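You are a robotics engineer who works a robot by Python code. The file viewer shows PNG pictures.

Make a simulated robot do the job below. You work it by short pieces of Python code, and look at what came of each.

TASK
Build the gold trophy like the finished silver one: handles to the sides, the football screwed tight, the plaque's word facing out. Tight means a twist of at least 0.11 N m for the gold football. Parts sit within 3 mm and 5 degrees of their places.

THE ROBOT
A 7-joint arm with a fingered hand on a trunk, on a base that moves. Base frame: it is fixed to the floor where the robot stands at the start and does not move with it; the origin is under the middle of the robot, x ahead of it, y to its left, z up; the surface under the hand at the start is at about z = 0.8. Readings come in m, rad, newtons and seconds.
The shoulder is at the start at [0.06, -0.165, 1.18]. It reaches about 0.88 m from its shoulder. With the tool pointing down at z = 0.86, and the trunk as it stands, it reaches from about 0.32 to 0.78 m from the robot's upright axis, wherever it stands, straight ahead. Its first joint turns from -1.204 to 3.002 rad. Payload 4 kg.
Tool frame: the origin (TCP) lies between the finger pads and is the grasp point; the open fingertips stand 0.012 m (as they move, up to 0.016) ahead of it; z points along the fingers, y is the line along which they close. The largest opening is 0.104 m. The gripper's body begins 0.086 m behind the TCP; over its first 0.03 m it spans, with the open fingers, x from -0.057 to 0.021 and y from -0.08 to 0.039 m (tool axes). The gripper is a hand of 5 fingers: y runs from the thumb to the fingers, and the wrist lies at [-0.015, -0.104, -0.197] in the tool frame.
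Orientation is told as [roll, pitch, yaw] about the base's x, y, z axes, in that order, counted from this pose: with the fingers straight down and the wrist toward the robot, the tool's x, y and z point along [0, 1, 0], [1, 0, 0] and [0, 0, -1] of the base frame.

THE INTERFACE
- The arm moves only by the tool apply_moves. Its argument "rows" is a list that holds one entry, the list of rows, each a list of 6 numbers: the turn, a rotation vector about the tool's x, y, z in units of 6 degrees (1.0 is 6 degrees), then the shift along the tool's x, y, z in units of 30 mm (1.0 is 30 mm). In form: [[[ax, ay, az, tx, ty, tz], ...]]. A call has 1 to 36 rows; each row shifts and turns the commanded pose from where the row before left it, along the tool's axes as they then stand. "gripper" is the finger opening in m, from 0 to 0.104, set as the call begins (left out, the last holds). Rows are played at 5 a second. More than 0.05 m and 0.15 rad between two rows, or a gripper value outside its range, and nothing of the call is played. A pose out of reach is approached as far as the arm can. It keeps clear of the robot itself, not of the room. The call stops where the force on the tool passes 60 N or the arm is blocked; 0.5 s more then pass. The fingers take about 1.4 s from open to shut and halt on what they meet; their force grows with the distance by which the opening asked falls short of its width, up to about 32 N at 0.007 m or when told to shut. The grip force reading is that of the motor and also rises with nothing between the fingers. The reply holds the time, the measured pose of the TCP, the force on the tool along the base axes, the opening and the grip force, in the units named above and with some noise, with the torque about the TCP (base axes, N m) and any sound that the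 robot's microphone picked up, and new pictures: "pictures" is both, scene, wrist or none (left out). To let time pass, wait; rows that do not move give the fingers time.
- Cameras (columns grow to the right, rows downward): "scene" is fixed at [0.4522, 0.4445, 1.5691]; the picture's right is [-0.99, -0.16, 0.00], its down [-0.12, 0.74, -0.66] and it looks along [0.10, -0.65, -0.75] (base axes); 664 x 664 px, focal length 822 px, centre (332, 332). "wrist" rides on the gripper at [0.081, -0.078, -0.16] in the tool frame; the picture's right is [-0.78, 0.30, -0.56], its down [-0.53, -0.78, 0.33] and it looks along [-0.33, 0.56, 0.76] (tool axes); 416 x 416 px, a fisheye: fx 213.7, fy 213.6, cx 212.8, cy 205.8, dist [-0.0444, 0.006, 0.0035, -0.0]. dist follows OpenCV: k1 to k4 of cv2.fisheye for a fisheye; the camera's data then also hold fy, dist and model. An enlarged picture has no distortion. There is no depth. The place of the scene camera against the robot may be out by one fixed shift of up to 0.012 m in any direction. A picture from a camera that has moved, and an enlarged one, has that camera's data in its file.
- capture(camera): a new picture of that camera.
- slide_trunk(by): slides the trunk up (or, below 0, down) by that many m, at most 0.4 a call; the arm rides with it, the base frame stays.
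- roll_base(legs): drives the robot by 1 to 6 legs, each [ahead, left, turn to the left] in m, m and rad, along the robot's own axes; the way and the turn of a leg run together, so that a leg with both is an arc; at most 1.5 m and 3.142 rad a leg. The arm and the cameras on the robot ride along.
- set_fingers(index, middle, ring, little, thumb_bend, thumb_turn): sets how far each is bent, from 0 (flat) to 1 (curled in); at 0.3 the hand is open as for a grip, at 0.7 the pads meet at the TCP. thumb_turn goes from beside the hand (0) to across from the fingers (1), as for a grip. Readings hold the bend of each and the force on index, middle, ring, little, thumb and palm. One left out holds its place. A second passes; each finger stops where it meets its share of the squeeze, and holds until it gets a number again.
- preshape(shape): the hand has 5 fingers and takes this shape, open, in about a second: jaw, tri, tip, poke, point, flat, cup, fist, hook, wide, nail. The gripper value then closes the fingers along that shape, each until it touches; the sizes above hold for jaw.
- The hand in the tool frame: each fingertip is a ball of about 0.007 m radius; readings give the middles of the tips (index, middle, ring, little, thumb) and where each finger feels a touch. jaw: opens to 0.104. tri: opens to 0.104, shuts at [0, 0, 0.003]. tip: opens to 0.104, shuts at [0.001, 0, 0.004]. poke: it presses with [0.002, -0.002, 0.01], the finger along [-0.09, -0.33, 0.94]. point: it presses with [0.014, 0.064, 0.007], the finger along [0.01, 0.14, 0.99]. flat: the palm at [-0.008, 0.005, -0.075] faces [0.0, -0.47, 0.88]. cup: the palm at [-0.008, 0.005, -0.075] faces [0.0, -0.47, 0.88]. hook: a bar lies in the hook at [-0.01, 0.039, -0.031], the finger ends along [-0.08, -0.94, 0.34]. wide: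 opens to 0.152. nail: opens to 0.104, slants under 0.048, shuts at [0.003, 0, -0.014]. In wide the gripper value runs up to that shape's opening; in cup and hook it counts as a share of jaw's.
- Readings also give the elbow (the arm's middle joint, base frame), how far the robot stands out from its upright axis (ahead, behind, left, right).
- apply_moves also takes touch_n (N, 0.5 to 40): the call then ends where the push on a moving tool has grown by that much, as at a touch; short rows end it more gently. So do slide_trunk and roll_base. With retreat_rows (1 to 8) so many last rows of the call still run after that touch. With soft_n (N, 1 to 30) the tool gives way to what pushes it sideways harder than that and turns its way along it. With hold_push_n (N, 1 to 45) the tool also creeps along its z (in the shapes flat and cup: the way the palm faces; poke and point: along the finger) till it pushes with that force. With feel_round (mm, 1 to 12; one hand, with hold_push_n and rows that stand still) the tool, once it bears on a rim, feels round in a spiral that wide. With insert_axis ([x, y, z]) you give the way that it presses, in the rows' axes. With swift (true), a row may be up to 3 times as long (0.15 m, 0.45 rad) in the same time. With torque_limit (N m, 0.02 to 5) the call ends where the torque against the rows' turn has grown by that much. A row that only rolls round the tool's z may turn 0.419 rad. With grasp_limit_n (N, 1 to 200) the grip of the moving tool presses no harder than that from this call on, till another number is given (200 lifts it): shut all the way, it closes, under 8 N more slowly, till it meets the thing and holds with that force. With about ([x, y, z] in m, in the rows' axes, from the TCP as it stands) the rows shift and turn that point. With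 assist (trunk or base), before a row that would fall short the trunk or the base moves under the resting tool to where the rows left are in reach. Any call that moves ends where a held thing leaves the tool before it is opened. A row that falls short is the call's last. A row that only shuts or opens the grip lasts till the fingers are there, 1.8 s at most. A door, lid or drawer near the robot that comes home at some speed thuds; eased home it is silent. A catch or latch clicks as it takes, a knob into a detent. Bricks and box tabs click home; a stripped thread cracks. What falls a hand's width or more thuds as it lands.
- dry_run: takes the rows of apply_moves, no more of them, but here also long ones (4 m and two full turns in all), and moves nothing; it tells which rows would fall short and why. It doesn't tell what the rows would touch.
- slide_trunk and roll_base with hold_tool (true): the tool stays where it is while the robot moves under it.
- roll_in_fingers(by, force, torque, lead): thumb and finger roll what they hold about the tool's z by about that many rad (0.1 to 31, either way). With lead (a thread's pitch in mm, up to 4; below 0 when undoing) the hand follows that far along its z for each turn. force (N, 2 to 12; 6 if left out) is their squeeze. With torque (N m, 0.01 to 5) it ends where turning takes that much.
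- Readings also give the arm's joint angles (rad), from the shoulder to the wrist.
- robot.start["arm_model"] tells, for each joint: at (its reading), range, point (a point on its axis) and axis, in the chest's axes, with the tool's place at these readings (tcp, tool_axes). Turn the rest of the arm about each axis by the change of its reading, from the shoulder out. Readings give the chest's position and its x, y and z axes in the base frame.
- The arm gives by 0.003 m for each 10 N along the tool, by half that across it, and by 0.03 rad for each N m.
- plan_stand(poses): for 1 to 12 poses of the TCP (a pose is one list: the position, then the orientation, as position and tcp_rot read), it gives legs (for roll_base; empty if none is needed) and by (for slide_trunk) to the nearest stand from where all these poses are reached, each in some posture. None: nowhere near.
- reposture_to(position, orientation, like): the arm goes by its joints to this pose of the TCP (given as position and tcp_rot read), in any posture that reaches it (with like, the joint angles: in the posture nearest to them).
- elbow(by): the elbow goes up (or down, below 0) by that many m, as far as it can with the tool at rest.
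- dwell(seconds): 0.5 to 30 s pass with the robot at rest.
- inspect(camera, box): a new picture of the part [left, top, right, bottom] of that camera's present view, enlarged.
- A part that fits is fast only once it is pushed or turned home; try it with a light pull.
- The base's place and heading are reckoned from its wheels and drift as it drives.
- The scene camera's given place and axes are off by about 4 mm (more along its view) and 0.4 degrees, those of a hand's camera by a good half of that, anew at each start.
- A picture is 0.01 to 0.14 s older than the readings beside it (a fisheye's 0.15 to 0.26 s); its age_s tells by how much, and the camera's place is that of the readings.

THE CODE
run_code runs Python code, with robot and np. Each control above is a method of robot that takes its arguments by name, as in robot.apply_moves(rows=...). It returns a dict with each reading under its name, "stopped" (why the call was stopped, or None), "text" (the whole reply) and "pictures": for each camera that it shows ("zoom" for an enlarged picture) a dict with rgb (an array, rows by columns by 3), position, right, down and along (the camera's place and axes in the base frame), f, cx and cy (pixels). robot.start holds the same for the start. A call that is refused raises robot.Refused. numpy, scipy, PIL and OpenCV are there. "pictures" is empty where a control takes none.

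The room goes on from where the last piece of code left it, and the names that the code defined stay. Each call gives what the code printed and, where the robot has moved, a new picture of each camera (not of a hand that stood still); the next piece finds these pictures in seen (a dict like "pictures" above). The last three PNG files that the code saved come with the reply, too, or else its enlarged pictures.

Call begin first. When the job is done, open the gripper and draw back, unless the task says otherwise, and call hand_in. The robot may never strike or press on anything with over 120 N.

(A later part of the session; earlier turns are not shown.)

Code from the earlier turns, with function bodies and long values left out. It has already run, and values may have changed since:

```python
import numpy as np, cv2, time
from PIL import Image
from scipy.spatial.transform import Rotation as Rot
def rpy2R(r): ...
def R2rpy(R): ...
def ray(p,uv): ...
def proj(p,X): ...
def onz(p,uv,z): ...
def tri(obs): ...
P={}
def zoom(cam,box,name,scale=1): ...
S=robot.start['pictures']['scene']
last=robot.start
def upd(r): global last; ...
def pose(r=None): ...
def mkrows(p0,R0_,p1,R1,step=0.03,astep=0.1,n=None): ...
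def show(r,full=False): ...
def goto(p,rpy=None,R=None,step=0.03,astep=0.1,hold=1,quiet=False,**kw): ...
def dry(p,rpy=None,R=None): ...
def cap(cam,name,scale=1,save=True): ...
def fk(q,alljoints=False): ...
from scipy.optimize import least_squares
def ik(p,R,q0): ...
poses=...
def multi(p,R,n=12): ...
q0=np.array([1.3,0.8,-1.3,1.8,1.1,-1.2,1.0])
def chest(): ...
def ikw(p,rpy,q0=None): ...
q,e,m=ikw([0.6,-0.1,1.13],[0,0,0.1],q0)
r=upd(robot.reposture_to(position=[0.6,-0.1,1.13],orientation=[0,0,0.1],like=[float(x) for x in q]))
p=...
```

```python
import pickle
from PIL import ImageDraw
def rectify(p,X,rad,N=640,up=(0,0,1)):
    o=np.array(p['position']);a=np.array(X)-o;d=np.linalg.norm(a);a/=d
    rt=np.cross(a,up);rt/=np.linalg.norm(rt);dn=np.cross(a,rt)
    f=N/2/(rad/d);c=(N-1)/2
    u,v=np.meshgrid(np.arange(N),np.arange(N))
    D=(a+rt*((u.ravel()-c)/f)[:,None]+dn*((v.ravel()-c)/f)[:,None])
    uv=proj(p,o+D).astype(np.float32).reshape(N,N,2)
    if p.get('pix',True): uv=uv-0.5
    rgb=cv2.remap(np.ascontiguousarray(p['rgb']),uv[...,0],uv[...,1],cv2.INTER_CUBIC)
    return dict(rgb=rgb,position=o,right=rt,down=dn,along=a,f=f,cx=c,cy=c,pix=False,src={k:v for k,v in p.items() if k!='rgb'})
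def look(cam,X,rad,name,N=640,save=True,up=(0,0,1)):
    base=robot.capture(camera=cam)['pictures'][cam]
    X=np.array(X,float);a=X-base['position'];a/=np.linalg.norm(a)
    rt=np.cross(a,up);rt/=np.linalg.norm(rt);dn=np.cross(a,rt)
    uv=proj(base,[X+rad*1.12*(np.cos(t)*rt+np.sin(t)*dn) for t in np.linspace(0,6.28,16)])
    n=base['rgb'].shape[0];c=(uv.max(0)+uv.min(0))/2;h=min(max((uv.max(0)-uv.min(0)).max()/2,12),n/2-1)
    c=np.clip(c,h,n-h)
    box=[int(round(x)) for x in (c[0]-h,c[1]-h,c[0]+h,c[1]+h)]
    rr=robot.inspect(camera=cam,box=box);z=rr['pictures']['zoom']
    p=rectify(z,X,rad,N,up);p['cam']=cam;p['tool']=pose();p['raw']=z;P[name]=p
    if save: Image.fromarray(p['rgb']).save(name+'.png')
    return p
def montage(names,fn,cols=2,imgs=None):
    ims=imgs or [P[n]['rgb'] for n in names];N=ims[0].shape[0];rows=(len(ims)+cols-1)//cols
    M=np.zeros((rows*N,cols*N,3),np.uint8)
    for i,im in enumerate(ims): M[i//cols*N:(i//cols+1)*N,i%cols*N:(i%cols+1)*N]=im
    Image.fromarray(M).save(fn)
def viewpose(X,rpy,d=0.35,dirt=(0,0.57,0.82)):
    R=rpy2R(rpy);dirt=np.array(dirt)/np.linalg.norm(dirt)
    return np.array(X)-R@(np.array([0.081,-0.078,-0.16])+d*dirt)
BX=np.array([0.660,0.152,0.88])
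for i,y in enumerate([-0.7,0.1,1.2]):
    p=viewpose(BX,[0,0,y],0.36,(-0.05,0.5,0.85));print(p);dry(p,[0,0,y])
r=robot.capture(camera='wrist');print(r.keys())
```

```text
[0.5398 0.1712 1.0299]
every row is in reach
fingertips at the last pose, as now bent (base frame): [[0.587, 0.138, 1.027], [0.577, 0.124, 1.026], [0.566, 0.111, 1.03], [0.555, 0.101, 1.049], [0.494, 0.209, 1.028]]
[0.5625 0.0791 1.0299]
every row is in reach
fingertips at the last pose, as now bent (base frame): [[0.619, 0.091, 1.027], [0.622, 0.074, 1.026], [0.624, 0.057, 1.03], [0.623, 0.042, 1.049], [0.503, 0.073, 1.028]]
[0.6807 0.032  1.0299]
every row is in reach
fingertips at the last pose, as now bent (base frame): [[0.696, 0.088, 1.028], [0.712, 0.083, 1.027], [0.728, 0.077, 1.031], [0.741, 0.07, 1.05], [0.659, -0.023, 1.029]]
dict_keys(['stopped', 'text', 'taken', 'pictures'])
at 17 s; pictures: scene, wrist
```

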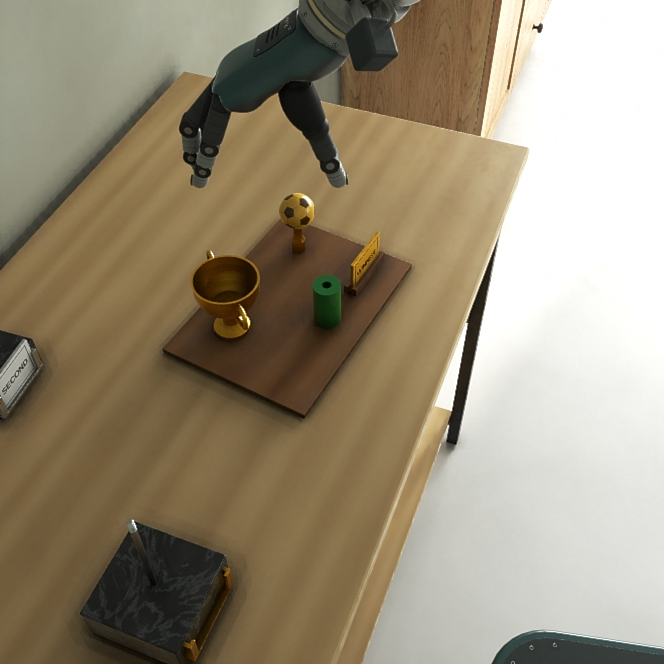

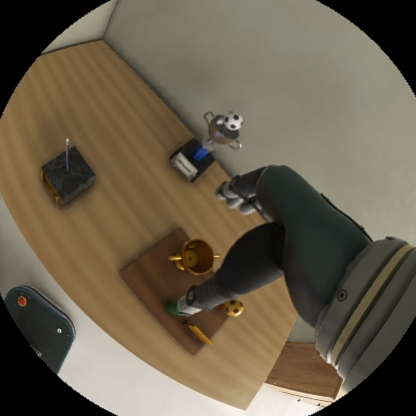

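```python
def settle(n=2):
    return upd(robot.apply_moves(rows=[[[0.]*6]*n]))
look('scene',BX,0.09,'sB',save=False)
for i,y in enumerate([-0.7,0.1,1.2]):
    p=viewpose(BX,[0,0,y],0.36,(-0.05,0.5,0.85));goto(p,[0,0,y],hold=3);settle(3)
    look('wrist',BX,0.09,f'wB{i}');print(last['joint angles'],last['chest position'],P[f'wB{i}']['raw']['f'])
```

```text
t 19.4 pos [0.5388, 0.1718, 1.0297] rot [0.001, -0.001, -0.696] F [-0.5, -0.6, 1.3] T [0.01, 0.02, 0.01] open 0.1038 gf 0.0 stop None
[1.497, 0.073, -1.644, 1.843, 1.051, -2.009, 2.388] [0.0949, 0.0784, 1.2735] 625.2
t 22.4 pos [0.564, 0.0779, 1.032] rot [0.003, -0.007, 0.096] F [1.1, -0.3, 0.3] T [0.0, -0.01, -0.03] open 0.1038 gf 0.0 stop None
[1.658, 0.59, -1.831, 2.189, 0.838, -1.358, 1.646] [0.0953, 0.0776, 1.2781] 625.2
t 26.2 pos [0.6796, 0.0328, 1.028] rot [0.009, 0.001, 1.199] F [-0.2, -0.7, -0.1] T [0.05, 0.04, 0.01] open 0.1038 gf 0.1 stop None
[1.569, 0.695, -1.716, 1.529, 1.871, -0.838, -0.496] [0.0959, 0.0765, 1.2771] 626.9
at 27 s; pictures: scene, wrist, wB0.png, wB1.png, wB2.png
```

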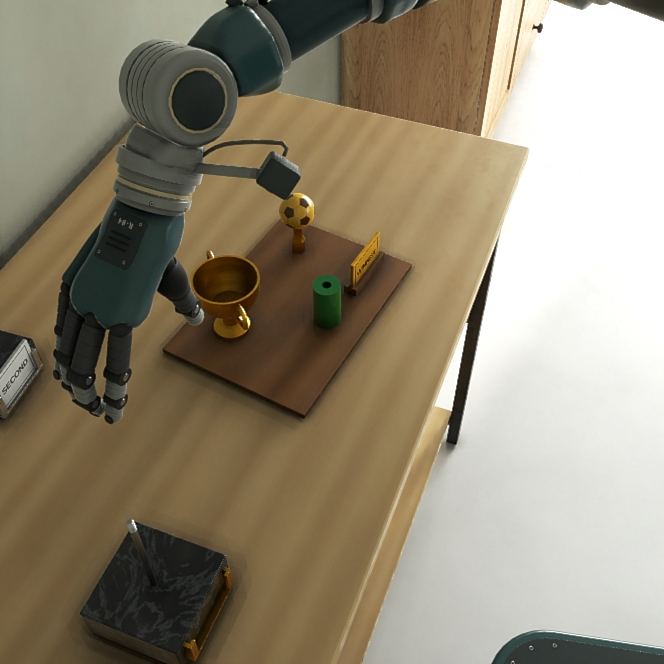

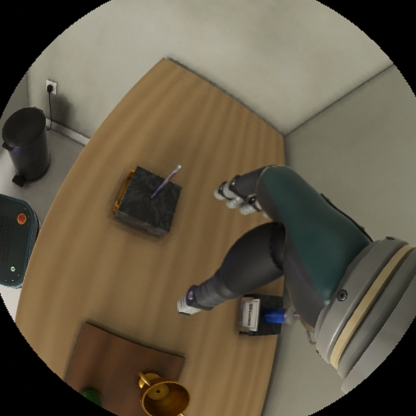

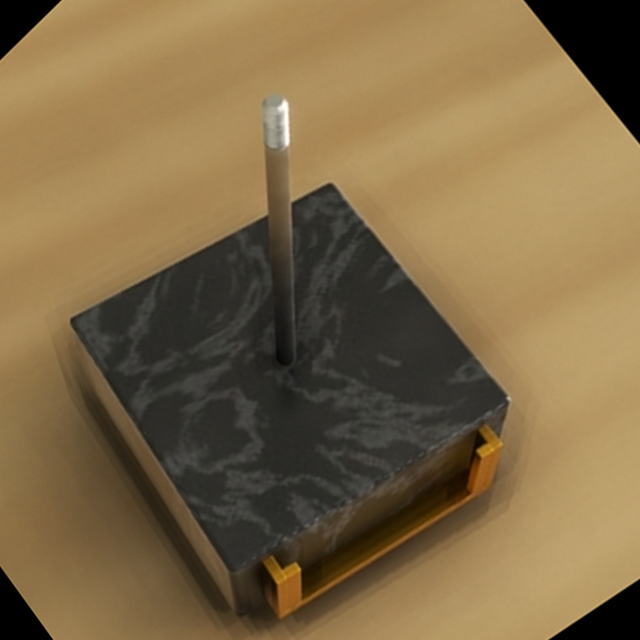

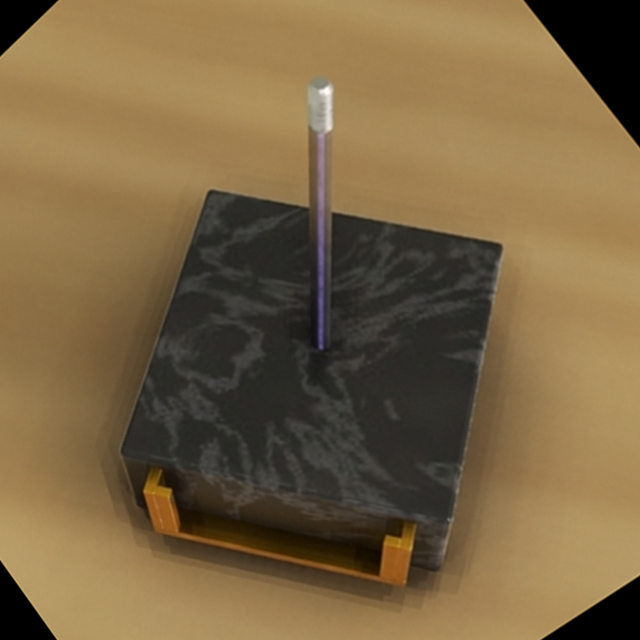

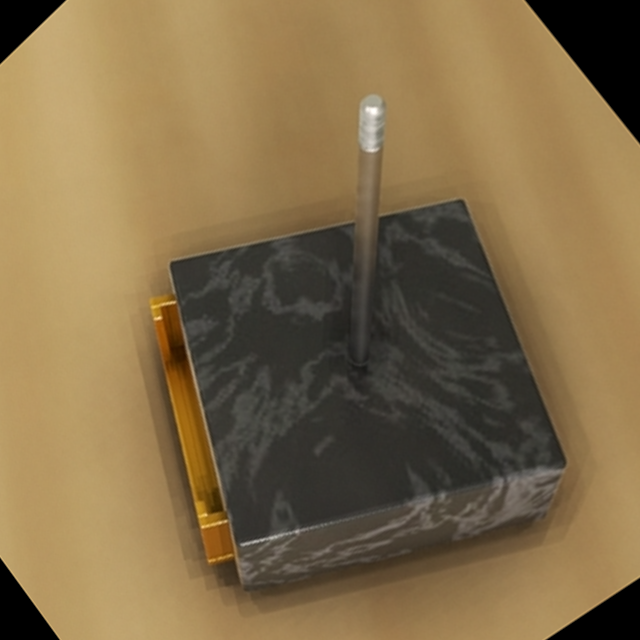

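```python
T={'col':([0.569,-0.227,0.845],0.05),'cup':([0.681,-0.198,0.855],0.075),'ball':([0.626,-0.345,0.855],0.055),'plq':([0.52,-0.29,0.83],0.055)}
TX=np.array([0.60,-0.25,0.85])
for k,(X,rad) in T.items(): look('scene',X,rad,'s'+k,N=500,save=False)
for i,y in enumerate([1.3,0.3,-0.8]):
    p=viewpose(TX,[0,0,y],0.36,(0.08,0.5,0.85));print(p)
    d=robot.dry_run(rows=[mkrows(*pose(),p,rpy2R([0,0,y]),0.05,0.15)])['text'];print(d.split('\n')[0])
    if 'every row' not in d: break
    goto(p,[0,0,y],hold=3);settle(3);print(last['joint angles'])
    for k,(X,rad) in T.items(): look('wrist',X,rad,f'w{k}{i}',N=500,save=False)
    montage([f'w{k}{i}' for k in T],f'm{i}.png')
```

```text
[ 0.6783 -0.3796  0.9993]
every row is in reach
t 31.2 pos [0.6799, -0.3799, 1.0019] rot [-0.003, 0.003, 1.303] F [0.2, 0.3, -0.1] T [0.01, 0.01, -0.02] open 0.1038 gf 0.2 stop None
[1.414, 0.895, -1.499, 0.506, 2.204, -1.552, -1.742]
[ 0.5333 -0.3859  0.9993]
every row is in reach
t 35.4 pos [0.5342, -0.3853, 0.999] rot [0.004, -0.004, 0.307] F [-0.1, 0.6, 0.3] T [-0.01, 0.03, -0.01] open 0.1038 gf 0.1 stop None
[1.264, 1.712, -1.494, 1.766, 1.796, -0.719, -0.375]
[ 0.4486 -0.2522  0.9993]
every row is in reach
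t 39.2 pos [0.4487, -0.2512, 0.9967] rot [-0.003, 0.0, -0.809] F [0.0, -0.8, -1.1] T [-0.04, 0.02, 0.02] open 0.1038 gf 0.2 stop None
[1.189, 1.593, -1.44, 2.517, 0.735, -1.559, 1.801]
at 40 s; pictures: scene, wrist, m0.png, m1.png, m2.png
```

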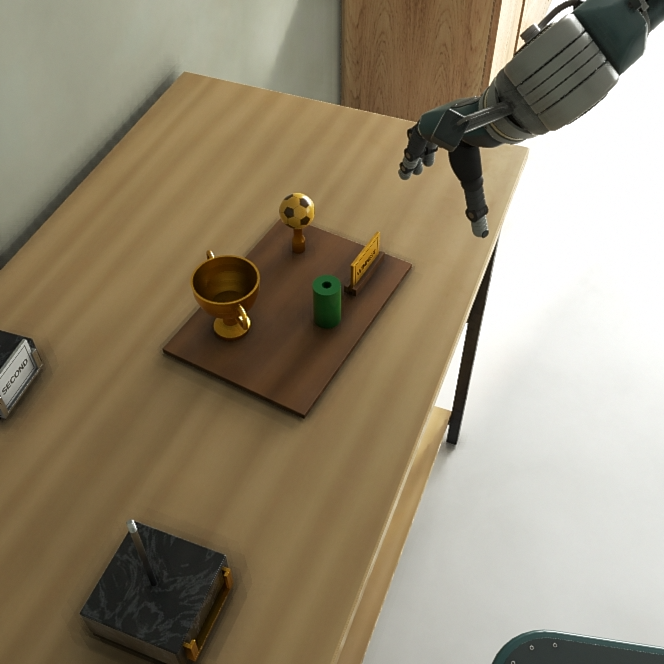

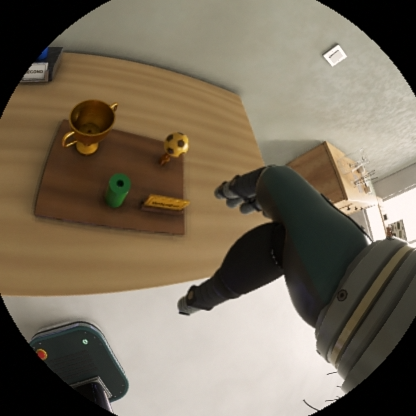

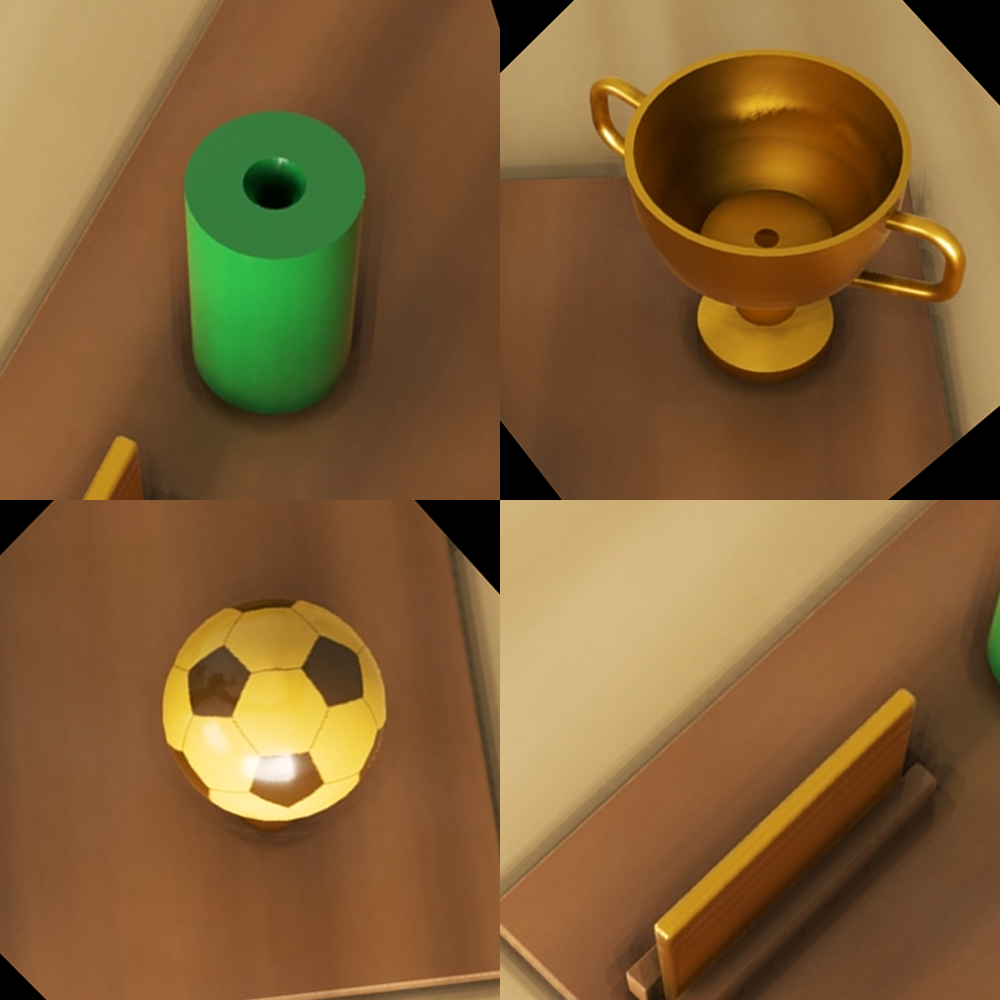

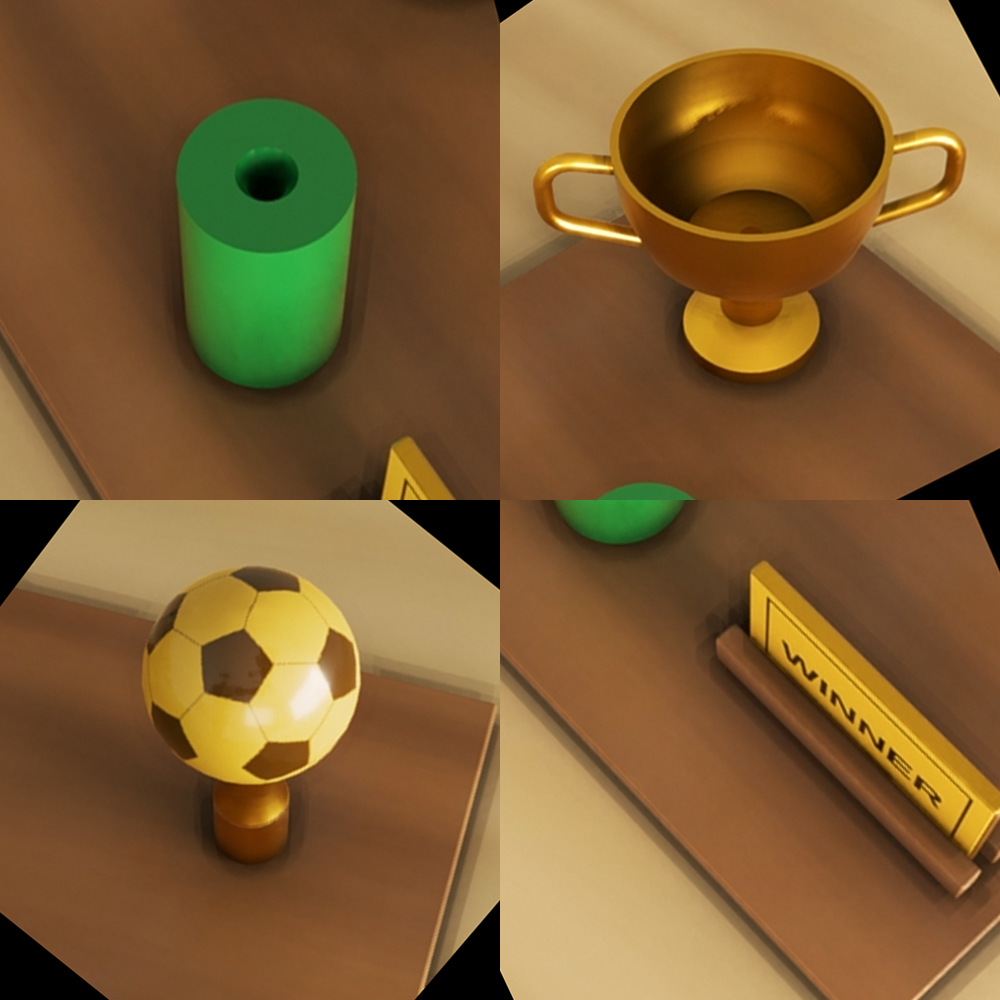

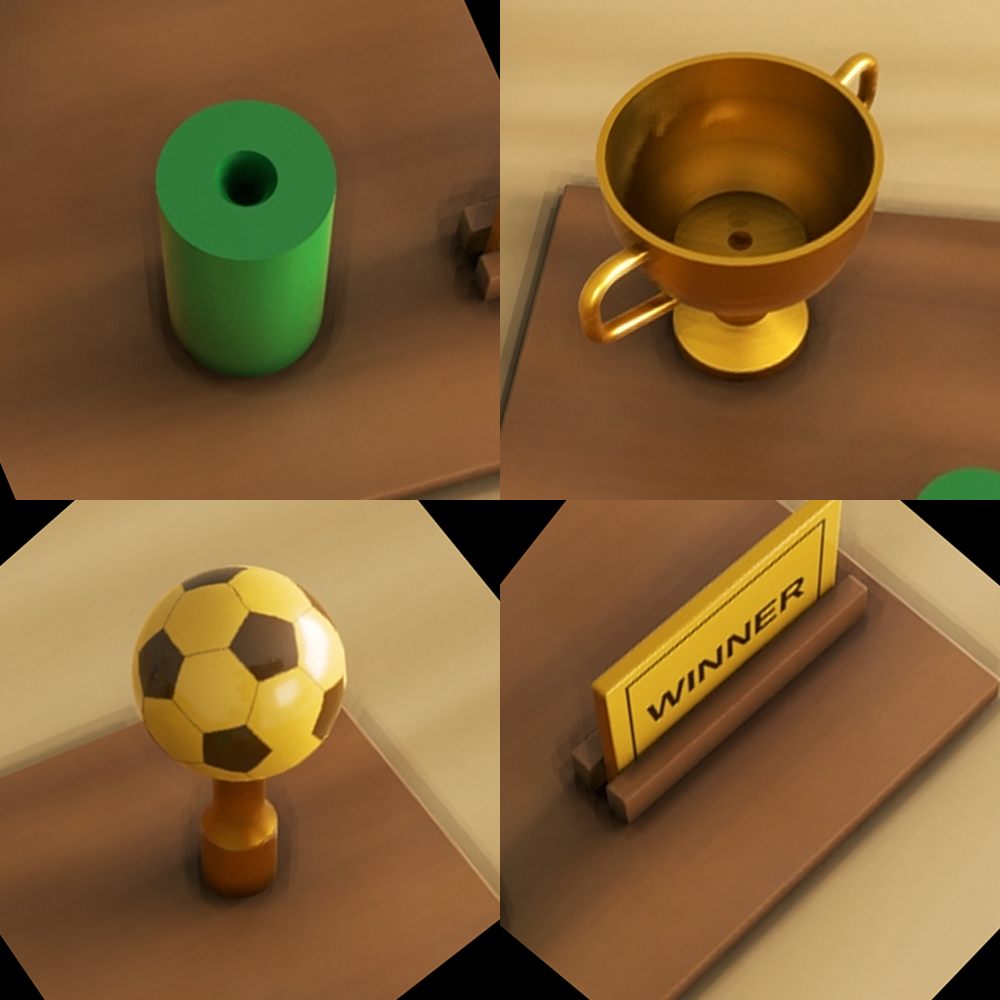

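```python
montage([f's{k}' for k in T],'m0.png');Image.fromarray(P['sB']['rgb']).save('m1.png')
```

```text
at 40 s; pictures: m0.png, m1.png
```

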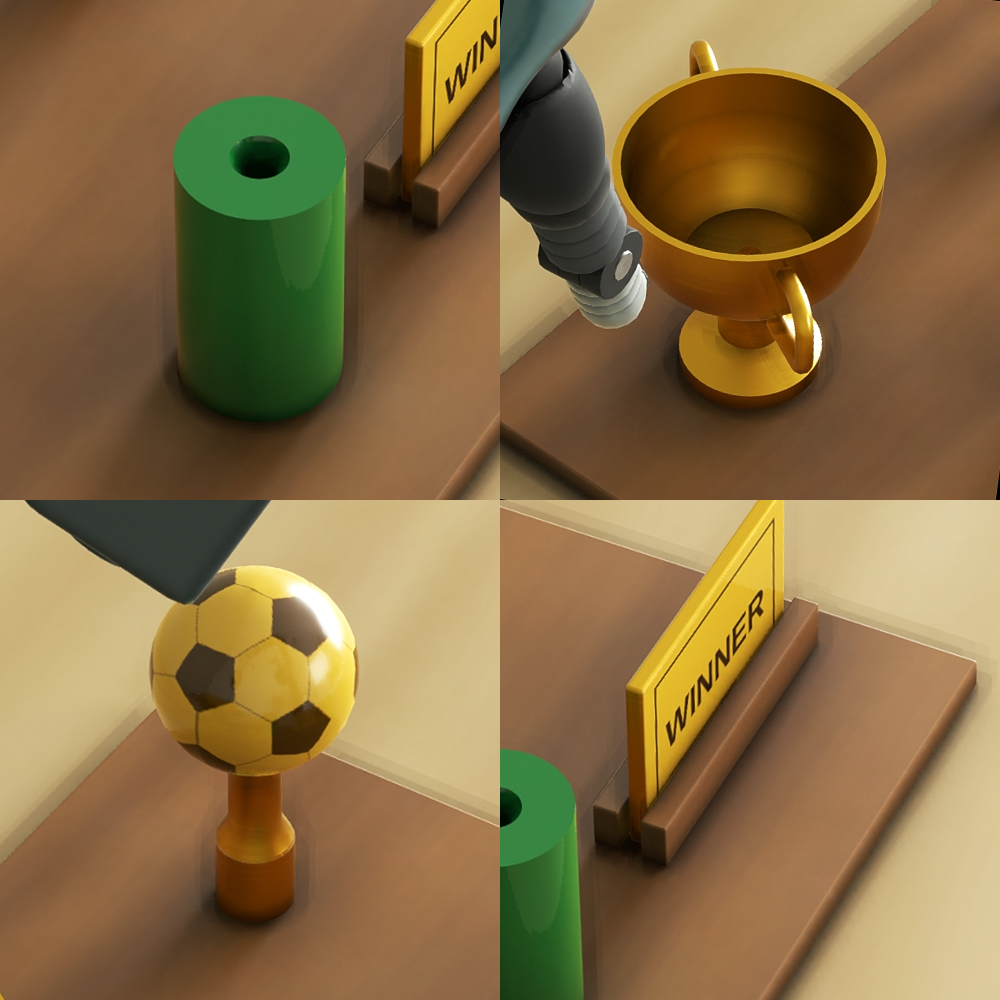

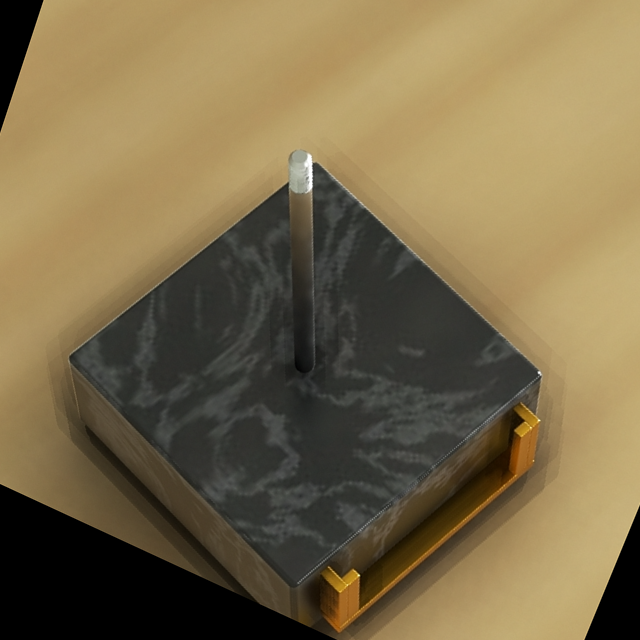

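```python
OBS={'BL':{'sB':(69,358),'wB0':(70,320),'wB1':(209,190),'wB2':(463,199)},
'BR':{'sB':(316,163),'wB0':(332,183),'wB1':(503,243),'wB2':(567,467)},
'FR':{'sB':(542,373),'wB0':(510,399),'wB1':(451,519),'wB2':(236,542)},
'FL':{'sB':(293,587),'wB0':(232,572),'wB1':(121,452),'wB2':(169,262)},
'tip':{'sB':(300,157),'wB0':(276,103),'wB1':(320,85),'wB2':(373,102)},
'col':{'scol':(260,157),'wcol0':(275,183),'wcol1':(266,174),'wcol2':(246,178)},
'ball':{'sball':(254,170),'wball0':(274.5,209),'wball1':(252,174),'wball2':(239,173)},
'cuph':{'scup':(250,251),'wcup0':(266,238),'wcup1':(252,232),'wcup2':(240,240)},
'pL':{'splq':(136,186),'wplq0':(404,192),'wplq1':(259,66),'wplq2':(99,186)},
'pR':{'wplq0':(162,429),'wplq1':(497,320)}}
for k,o in OBS.items(): print(k,*tri([(P[n],uv) for n,uv in o.items() if n[0]=='w']))
def camR(p):
    s=p.get('src',p);return np.array([s['right'],s['down'],s['along']]).T
def corr(p,cal,extra=None):
    cam=p.get('cam') or ('wrist' if np.linalg.norm(np.array(p['position'])-S['position'])>0.01 else 'scene')
    x=cal[cam];Rc=camR(p)
    dR=Rot.from_rotvec(Rc@x[3:]).as_matrix();q=dict(p);q['position']=p['position']+Rc@x[:3]
    if extra is not None:
        dR=Rot.from_rotvec(extra[3:]).as_matrix()@dR;q['position']=q['position']+extra[:3]
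    for k in('right','down','along'): q[k]=dR@p[k]
    return q
def gid(n): return None if n[0]=='s' else ('B' if n[1]=='B' else 'T')+n[-1]
def BA(OBS):
    keys=list(OBS);G=sorted({gid(n) for o in OBS.values() for n in o}-{None})
    X0=np.concatenate([tri([(P[n],uv) for n,uv in OBS[k].items()])[0] for k in keys])
    def un(x):
        return {'wrist':x[:6],'scene':x[6:12]},{g:x[12+6*i:18+6*i] for i,g in enumerate(G)},x[12+6*len(G):].reshape(-1,3)
    def f(x):
        cal,ex,X=un(x);r=[]
        for k,Xk in zip(keys,X):
            for n,uv in OBS[k].items():
                r+=list((proj(corr(P[n],cal,ex.get(gid(n))),Xk)[0]-uv)/1.3)
        r+=list(x[:3]/0.0025)+list(x[3:6]/0.005)+list(x[6:9]/0.008)+list(x[9:12]/0.007)
        for g in G: r+=list(ex[g][:3]/0.0005)+list(ex[g][3:]/0.002)
        return np.array(r)
    s=least_squares(f,np.r_[np.zeros(12+6*len(G)),X0],x_scale=0.001)
    cal,ex,X=un(s.x);C=np.linalg.inv(s.jac.T@s.jac);sd=np.sqrt(np.diag(C))
    print('rms',np.sqrt(np.mean(s.fun**2)),'\n',cal,'\nsd',sd[:12]);
    for g in G: print(g,ex[g])
    for i,k in enumerate(keys): print(k,X[i],sd[12+6*len(G):].reshape(-1,3)[i])
    return cal,ex,dict(zip(keys,X))
CAL,EX,PT=BA(OBS)
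```

```text
BL [0.7328 0.1908 0.8424] [0.001  0.001  0.0012]
BR [0.7121 0.0933 0.8414] [0.0012 0.0011 0.0007]
FR [0.6148 0.1153 0.8442] [0.001  0.0014 0.0008]
FL [0.6357 0.2119 0.843 ] [0.001  0.0012 0.0009]
tip [0.6735 0.1529 0.9634] [0.001  0.0009 0.0013]
col [ 0.573  -0.228   0.8697] [0.0009 0.0003 0.001 ]
ball [ 0.6309 -0.3459  0.8762] [0.0007 0.0004 0.0011]
cuph [ 0.6867 -0.1959  0.8551] [0.0006 0.0008 0.0013]
pL [ 0.5488 -0.2777  0.8582] [0.0002 0.0003 0.0005]
pR [ 0.5235 -0.3433  0.8537] [0.0012 0.0012]
rms 0.6200794810673754 
 {'wrist': array([-0.0014, -0.0002, -0.0003, -0.0011,  0.001 ,  0.0007]), 'scene': array([-0.0045, -0.0025, -0.0037, -0.0039, -0.0012,  0.0048])} 
sd [0.0015 0.0013 0.0019 0.0029 0.0025 0.0024 0.0026 0.0029 0.0029 0.0031 0.0027 0.0025]
B0 [-0.0001 -0.0002  0.0002 -0.0019  0.0002 -0.0003]
B1 [-0.      0.0002  0.0001  0.0016  0.0008 -0.0002]
B2 [-0.0001 -0.     -0.0004 -0.0009  0.0002  0.0007]
T0 [-0.0001 -0.0003  0.0004  0.0002 -0.0002  0.0011]
T1 [ 0.0004  0.0001 -0.0007 -0.0003  0.0004 -0.0012]
T2 [-0.0002  0.0001  0.0003 -0.0004 -0.0008 -0.0004]
BL [0.7323 0.1911 0.8415] [0.0011 0.0008 0.0038]
BR [0.7116 0.0935 0.8403] [0.001  0.0007 0.0039]
FR [0.6142 0.1156 0.8432] [0.0006 0.0007 0.0037]
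FL [0.6353 0.2124 0.8419] [0.0007 0.0008 0.0037]
tip [0.6731 0.1534 0.9625] [0.0007 0.0006 0.003 ]
col [ 0.5726 -0.2276  0.869 ] [0.0006 0.0006 0.0027]
ball [ 0.6304 -0.3456  0.8756] [0.0007 0.0007 0.0029]
cuph [ 0.6863 -0.1957  0.8547] [0.0006 0.0007 0.0028]
pL [ 0.5484 -0.2772  0.8574] [0.0007 0.0006 0.0028]
pR [ 0.5226 -0.343   0.853 ] [0.0008 0.0007 0.0029]
at 40 s; pictures: none, as the robot has not moved
```

```python
goto([0.55,-0.08,1.05],[0,0,0])
d=robot.dry_run(rows=[mkrows(*pose(),np.array([0.56,0.03,1.05]),rpy2R([0.8,0,0.1]),0.05,0.15)])['text'];print(d)
if 'every row' in d:
    goto([0.56,0.03,1.05],[0.8,0,0.1],hold=2)
    r=upd(robot.preshape(shape='tri'));print(r['fingertips'],r['bend'],r['opening'])
    p,R=pose();look('scene',p+R@[0,0,-0.06],0.11,'h0',N=500,save=False)
    for i,g in enumerate([0.045,0.02,0.005]):
        r=upd(robot.apply_moves(rows=[[[0.]*6]*6],gripper=g));print(g,r['fingertips'],r['bend'],r['opening'],r['gripper_force'])
        look('scene',p+R@[0,0,-0.06],0.11,f'h{i+1}',N=500,save=False)
    ims=[]
    for i in range(4):
        q=corr(P[f'h{i}'],CAL);im=q['rgb'].copy()
        for a,b in [([0,0.05,0.01],[0,0.05,-0.11]),([0,0,0.04],[0,0,-0.01]),([0,-0.01,0],[0,0.01,0])]:
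            uv=proj(q,[p+R@a,p+R@b]);cv2.line(im,tuple(uv[0].round().astype(int)),tuple(uv[1].round().astype(int)),(255,0,0),1)
        ims.append(im)
    montage(None,'m0.png',imgs=ims)
```

```text
t 42.3 pos [0.5471, -0.0811, 1.0511] rot [0.0, 0.003, 0.002] F [-0.6, 0.2, -0.6] T [0.0, -0.02, -0.01] open 0.1038 gf 0.0 stop None
every row is in reach
fingertips at the last pose, as now bent (base frame): [[0.619, 0.042, 1.052], [0.621, 0.031, 1.039], [0.623, 0.017, 1.03], [0.623, -0.008, 1.032], [0.503, 0.026, 1.048]]
t 44.6 pos [0.5614, 0.0301, 1.0499] rot [0.799, -0.002, 0.102] F [0.1, 0.8, -0.2] T [0.03, 0.01, -0.01] open 0.1038 gf 0.0 stop None
[[0.0078, 0.0583, 0.0031], [-0.009, 0.0594, 0.004], [-0.0255, -0.0071, -0.0533], [-0.0356, -0.0089, -0.0573], [0.0001, -0.0597, 0.0021]] [0.31, 0.3, 0.94, 0.93, 0.3, 0.97] 0.102
0.045 [[0.0092, 0.0284, 0.004], [-0.009, 0.0291, 0.0035], [-0.0253, -0.0077, -0.0546], [-0.0361, -0.0088, -0.0613], [0.0006, -0.0312, 0.0029]] [0.53, 0.53, 0.95, 0.96, 0.51, 1.0] 0.0451 0.0
0.02 [[0.0092, 0.0158, 0.0041], [-0.0092, 0.0171, 0.004], [-0.0253, -0.0077, -0.0546], [-0.0357, -0.0079, -0.0618], [0.0, -0.0182, 0.0028]] [0.62, 0.62, 0.95, 0.96, 0.63, 1.0] 0.02 0.1
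0.005 [[0.009, 0.0096, 0.0038], [-0.0087, 0.0099, 0.0036], [-0.0236, -0.0074, -0.0559], [-0.0357, -0.0079, -0.0618], [-0.0003, -0.0104, 0.0029]] [0.68, 0.68, 0.95, 0.96, 0.69, 1.0] 0.0041 0.1
at 52 s; pictures: scene, wrist, m0.png
```

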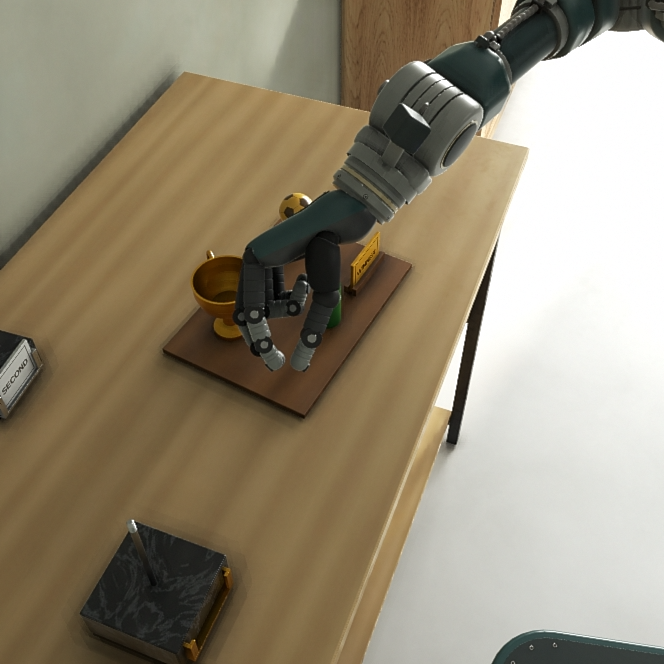

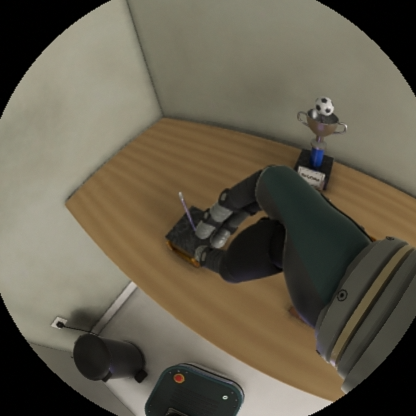

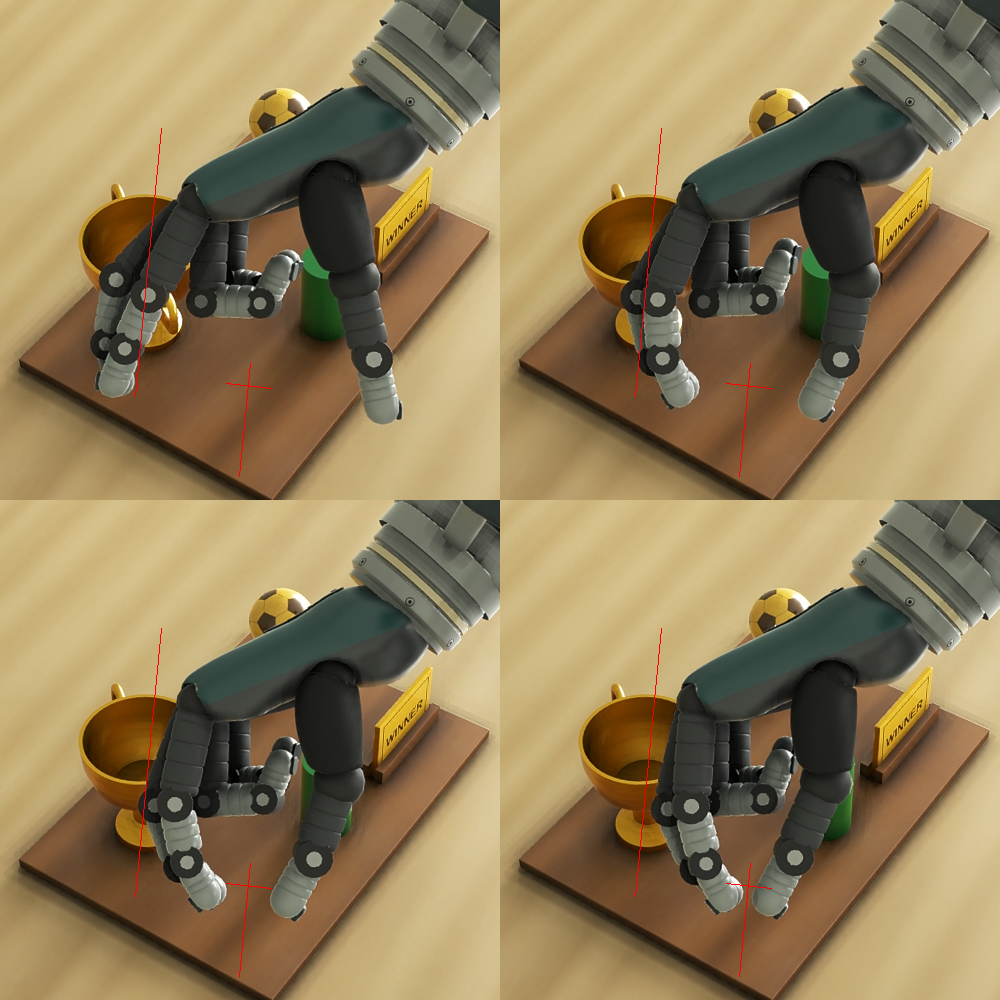

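```python
YAW=-0.216;BC=np.array([0.6732,0.1533,0.842])
ex_=np.array([np.cos(YAW),np.sin(YAW),0]);ey_=np.array([-np.sin(YAW),np.cos(YAW),0]);ez_=np.array([0,0,1.])
Rbase=np.array([ex_,ey_,ez_]).T
def B(x,y,z): return BC+x*ex_+y*ey_+z*ez_
def toB(X): return (np.array(X)-BC)@Rbase
goto([0.56,0.03,1.05],[0,0,0.2])
HX=B(-0.053,0,-0.015)
p=viewpose(HX,[0,0,0.4],0.27,(-0.1,0.2,0.9));print(p)
goto([p[0],p[1],1.02],[0,0,0.4])
print('rod tip in tool frame at the view pose',rpy2R([0,0,0.4]).T@(PT['tip']-p))
look('scene',B(-0.053,0.035,-0.015),0.02,'sRL',N=500,save=False)
look('scene',B(-0.053,-0.035,-0.015),0.02,'sRR',N=500,save=False)
settle(3)
look('wrist',B(-0.053,0.035,-0.015),0.02,'wRL',N=500,save=False)
look('wrist',B(-0.053,-0.035,-0.015),0.02,'wRR',N=500,save=False)
montage(['sRL','sRR','wRL','wRR'],'m0.png')
look('wrist',PT['tip']-[0,0,0.008],0.015,'wtip',N=500)
```

```text
t 54.3 pos [0.5598, 0.0297, 1.0492] rot [0.003, -0.004, 0.203] F [0.2, -0.7, 0.4] T [-0.02, -0.02, 0.0] open 0.0041 gf 0.1 stop None
[0.6598 0.1246 0.929 ]
t 55.8 pos [0.6597, 0.1245, 1.0192] rot [-0.001, 0.004, 0.396] F [-0.4, -0.2, 0.4] T [0.01, 0.0, -0.02] open 0.0041 gf 0.1 stop None
rod tip in tool frame at the view pose [ 0.0213  0.0234 -0.0335]
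at 57 s; pictures: scene, wrist, m0.png, wtip.png
```

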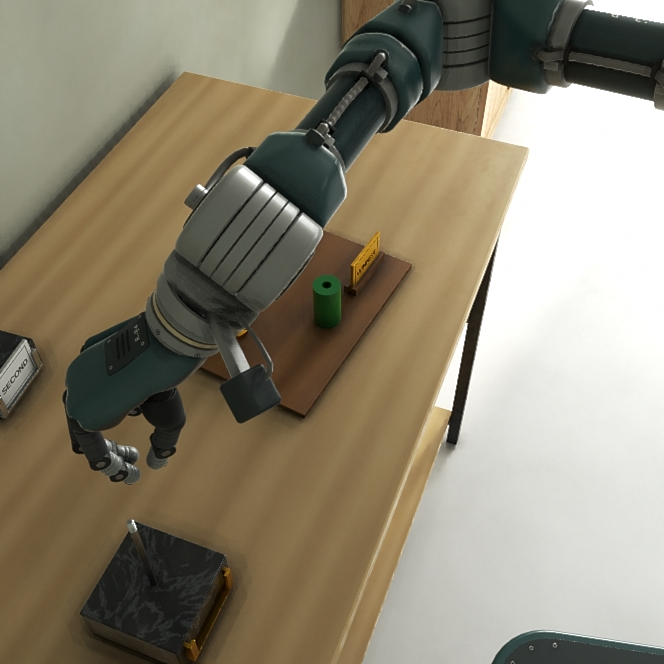

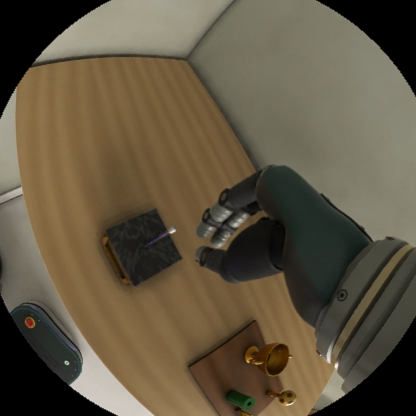

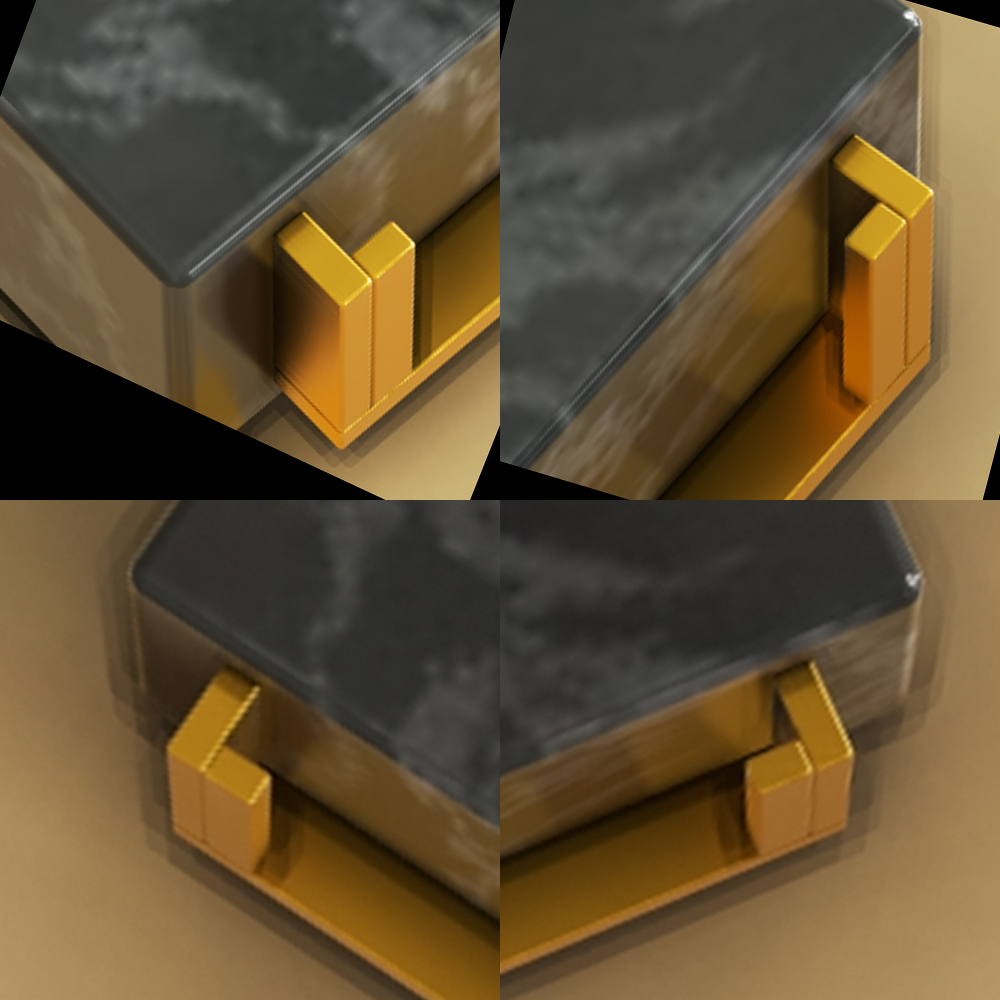

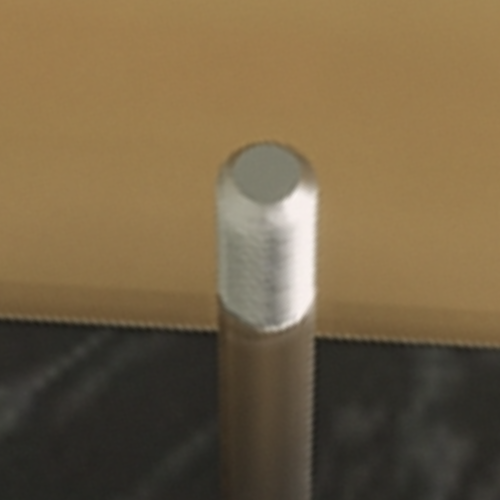

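```python
def C(n):
    g=gid(n) if n in [m for o in OBS.values() for m in o] or n[:-1] in('wcol','wcup','wball','wplq') else None
    return corr(P[n],CAL,EX.get(g))
def triC(o): return tri([(C(n),uv) for n,uv in o.items()])
for k,o in {'L back in':{'sRL':(303,212),'wRL':(259,188)},'L back out':{'sRL':(277,235),'wRL':(221,168)},'L front out':{'sRL':(345,305),'wRL':(168,248)},'L lip back in':{'sRL':(393,223),'wRL':(270,275)},'L slot corner':{'sRL':(354,258),'wRL':(224,244)},'L ledge':{'sRL':(343,433),'wRL':(173,327)},
 'R back in':{'sRR':(333,160),'wRR':(276,175)},'R back out':{'sRR':(357,137),'wRR':(312,162)},'R front out':{'sRR':(433,191),'wRR':(353,254)},'R lip back in':{'sRR':(347,238),'wRR':(245,262)},'R slot corner':{'sRR':(382,204),'wRR':(298,241)},'R ledge':{'sRR':(430,345),'wRR':(347,327)}}.items():
    X,e=triC(o);print(k,(toB(X)*1000).round(1),(e*1000).round(1),'| scene on z=-6mm',(toB(onz(C(list(o)[0]),list(o.values())[0],BC[2]-0.006))*1000).round(1))
print('tip',toB(onz(C('wtip'),(267,173),0.9625))*1000)
goto([0.60,-0.05,1.03],[0,0,0.0])
# view plaque with the hand nearly in the grasp orientation
goto([0.52,-0.33,0.97],[0,0,-0.37],hold=3);settle(3)
PX=np.array([0.536,-0.310,0.84])
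look('wrist',PX,0.055,'wP3');look('scene',PX,0.055,'sP3');print(last['joint angles'])
```

```text
L back in [-50.8  36.5  -4.9] [0.6 0.6] | scene on z=-6mm [-49.8  36.3  -6. ]
L back out [-51.3  39.7  -3.6] [0.7 0.7] | scene on z=-6mm [-49.9  39.2  -6. ]
L front out [-58.9  39.6  -4.3] [0.5 0.5] | scene on z=-6mm [-58.   39.2  -6. ]
L lip back in [-56.2  31.9  -4.8] [0.5 0.5] | scene on z=-6mm [-55.3  31.7  -6. ]
L slot corner [-56.2  36.2  -4.9] [0.4 0.4] | scene on z=-6mm [-55.5  36.   -6. ]
L ledge [-59.1  39.4 -32.8] [0.8 0.8] | scene on z=-6mm [-65.9  46.6  -6. ]
R back in [-50.8 -37.7  -4.5] [0.6 0.6] | scene on z=-6mm [-49.8 -38.1  -6. ]
R back out [-50.8 -40.7  -5.1] [0.6 0.6] | scene on z=-6mm [-50.  -40.9  -6. ]
R front out [-58.9 -40.6  -4.3] [0.7 0.7] | scene on z=-6mm [-57.7 -41.   -6. ]
R lip back in [-56.4 -32.6  -3.3] [0.6 0.6] | scene on z=-6mm [-55.  -33.4  -6. ]
R slot corner [-56.3 -37.2  -4.5] [0.6 0.6] | scene on z=-6mm [-55.3 -37.5  -6. ]
R ledge [-59.4 -40.4 -32.5] [0.9 0.9] | scene on z=-6mm [-66.  -30.3  -6. ]
tip [ -0.4035  -0.4276 120.5   ]
t 58.7 pos [0.601, -0.0534, 1.0308] rot [-0.001, 0.0, 0.005] F [-0.9, -0.1, -0.1] T [-0.01, -0.03, -0.01] open 0.0041 gf 0.1 stop None
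t 61.5 pos [0.5184, -0.3299, 0.9706] rot [0.0, 0.003, -0.368] F [-0.1, 0.5, 0.1] T [0.01, 0.0, 0.0] open 0.0041 gf 0.0 stop None
[1.258, 1.695, -1.525, 2.15, 0.869, -0.949, 1.094]
at 62 s; pictures: scene, wrist, wP3.png, sP3.png
```

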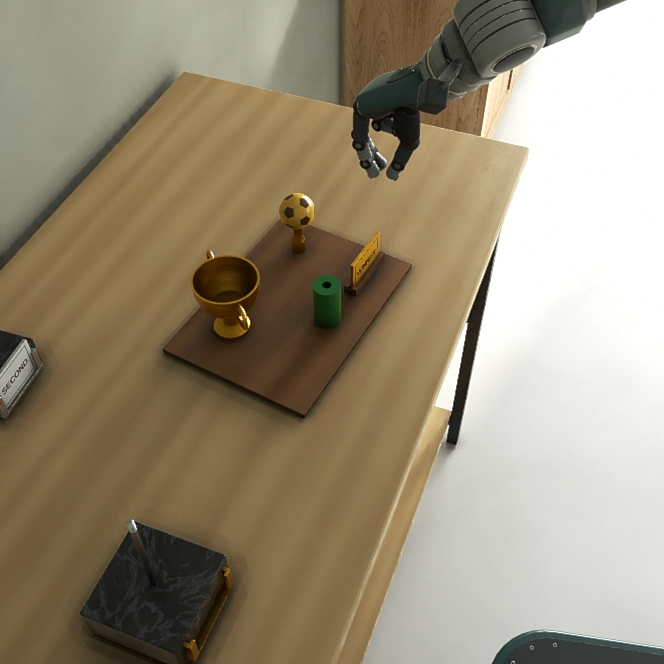

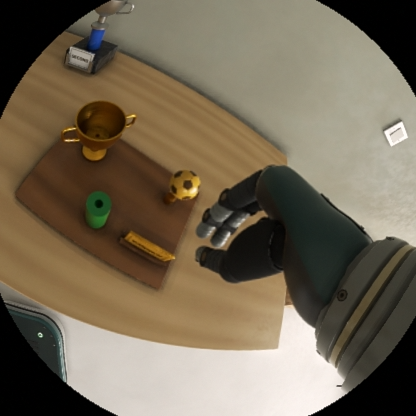

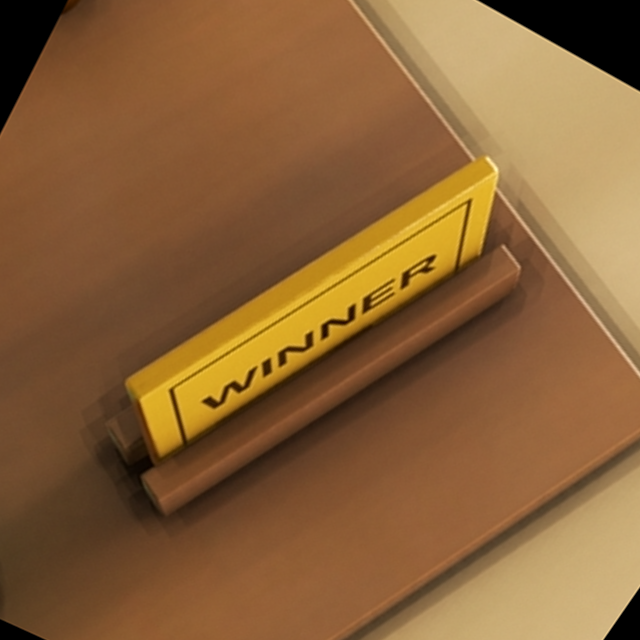

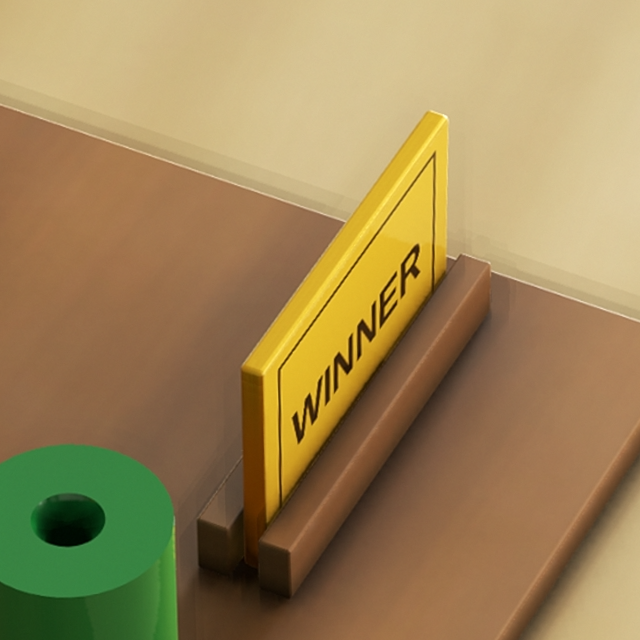

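```python
res={}
for k,o in {'LF':{'sP3':(262,376),'wP3':(136,397)},'LB':{'sP3':(242,368),'wP3':(124,383)},'RB':{'sP3':(431,109),'wP3':(487,154)},'RF':{'sP3':(450,117),'wP3':(499,172)},'frL':{'sP3':(279,371),'wP3':(172,388)},'frR':{'sP3':(435,152),'wP3':(470,199)}}.items():
    X,e=triC(o);res[k]=X;print(k,X,e)
L=(res['LF']+res['LB'])/2;Rr=(res['RF']+res['RB'])/2
print('len',np.linalg.norm(L-Rr),'yaw',-np.arctan2((L-Rr)[0],(L-Rr)[1]),'centre',(L+Rr)/2, 'frame',np.linalg.norm(res['frL']-res['frR']),-np.arctan2(*(res['frL']-res['frR'])[:2]))
def onvert(p,uv,X):
    o,d=ray(p,uv);t=((X-o)[:2]@d[:2])/(d[:2]@d[:2]);return o+t*d
print('bottom',onvert(C('sP3'),(252,567),L))
print('col bottom',onvert(C('scol'),(260,420),PT['col']+0.017*np.r_[(S['position']-PT['col'])[:2]/np.linalg.norm((S['position']-PT['col'])[:2]),0]))
```

```text
LF [ 0.5478 -0.2762  0.8563] [0.0008 0.0008]
LB [ 0.5509 -0.2769  0.8571] [0.0004 0.0004]
RB [ 0.5258 -0.3435  0.8578] [0.0006 0.0006]
RF [ 0.5223 -0.342   0.8576] [0.0006 0.0006]
frL [ 0.5453 -0.2816  0.8523] [0.0005 0.0005]
frR [ 0.5243 -0.3367  0.8539] [0.0005 0.0005]
len 0.07089118132847824 yaw -0.3651583778232095 centre [ 0.5367 -0.3097  0.8572] frame 0.05895839171576748 -0.3650722288533639
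bottom [ 0.5494 -0.2766  0.8092]
col bottom [ 0.5698 -0.2108  0.8094]
at 62 s; pictures: none, as the robot has not moved
```

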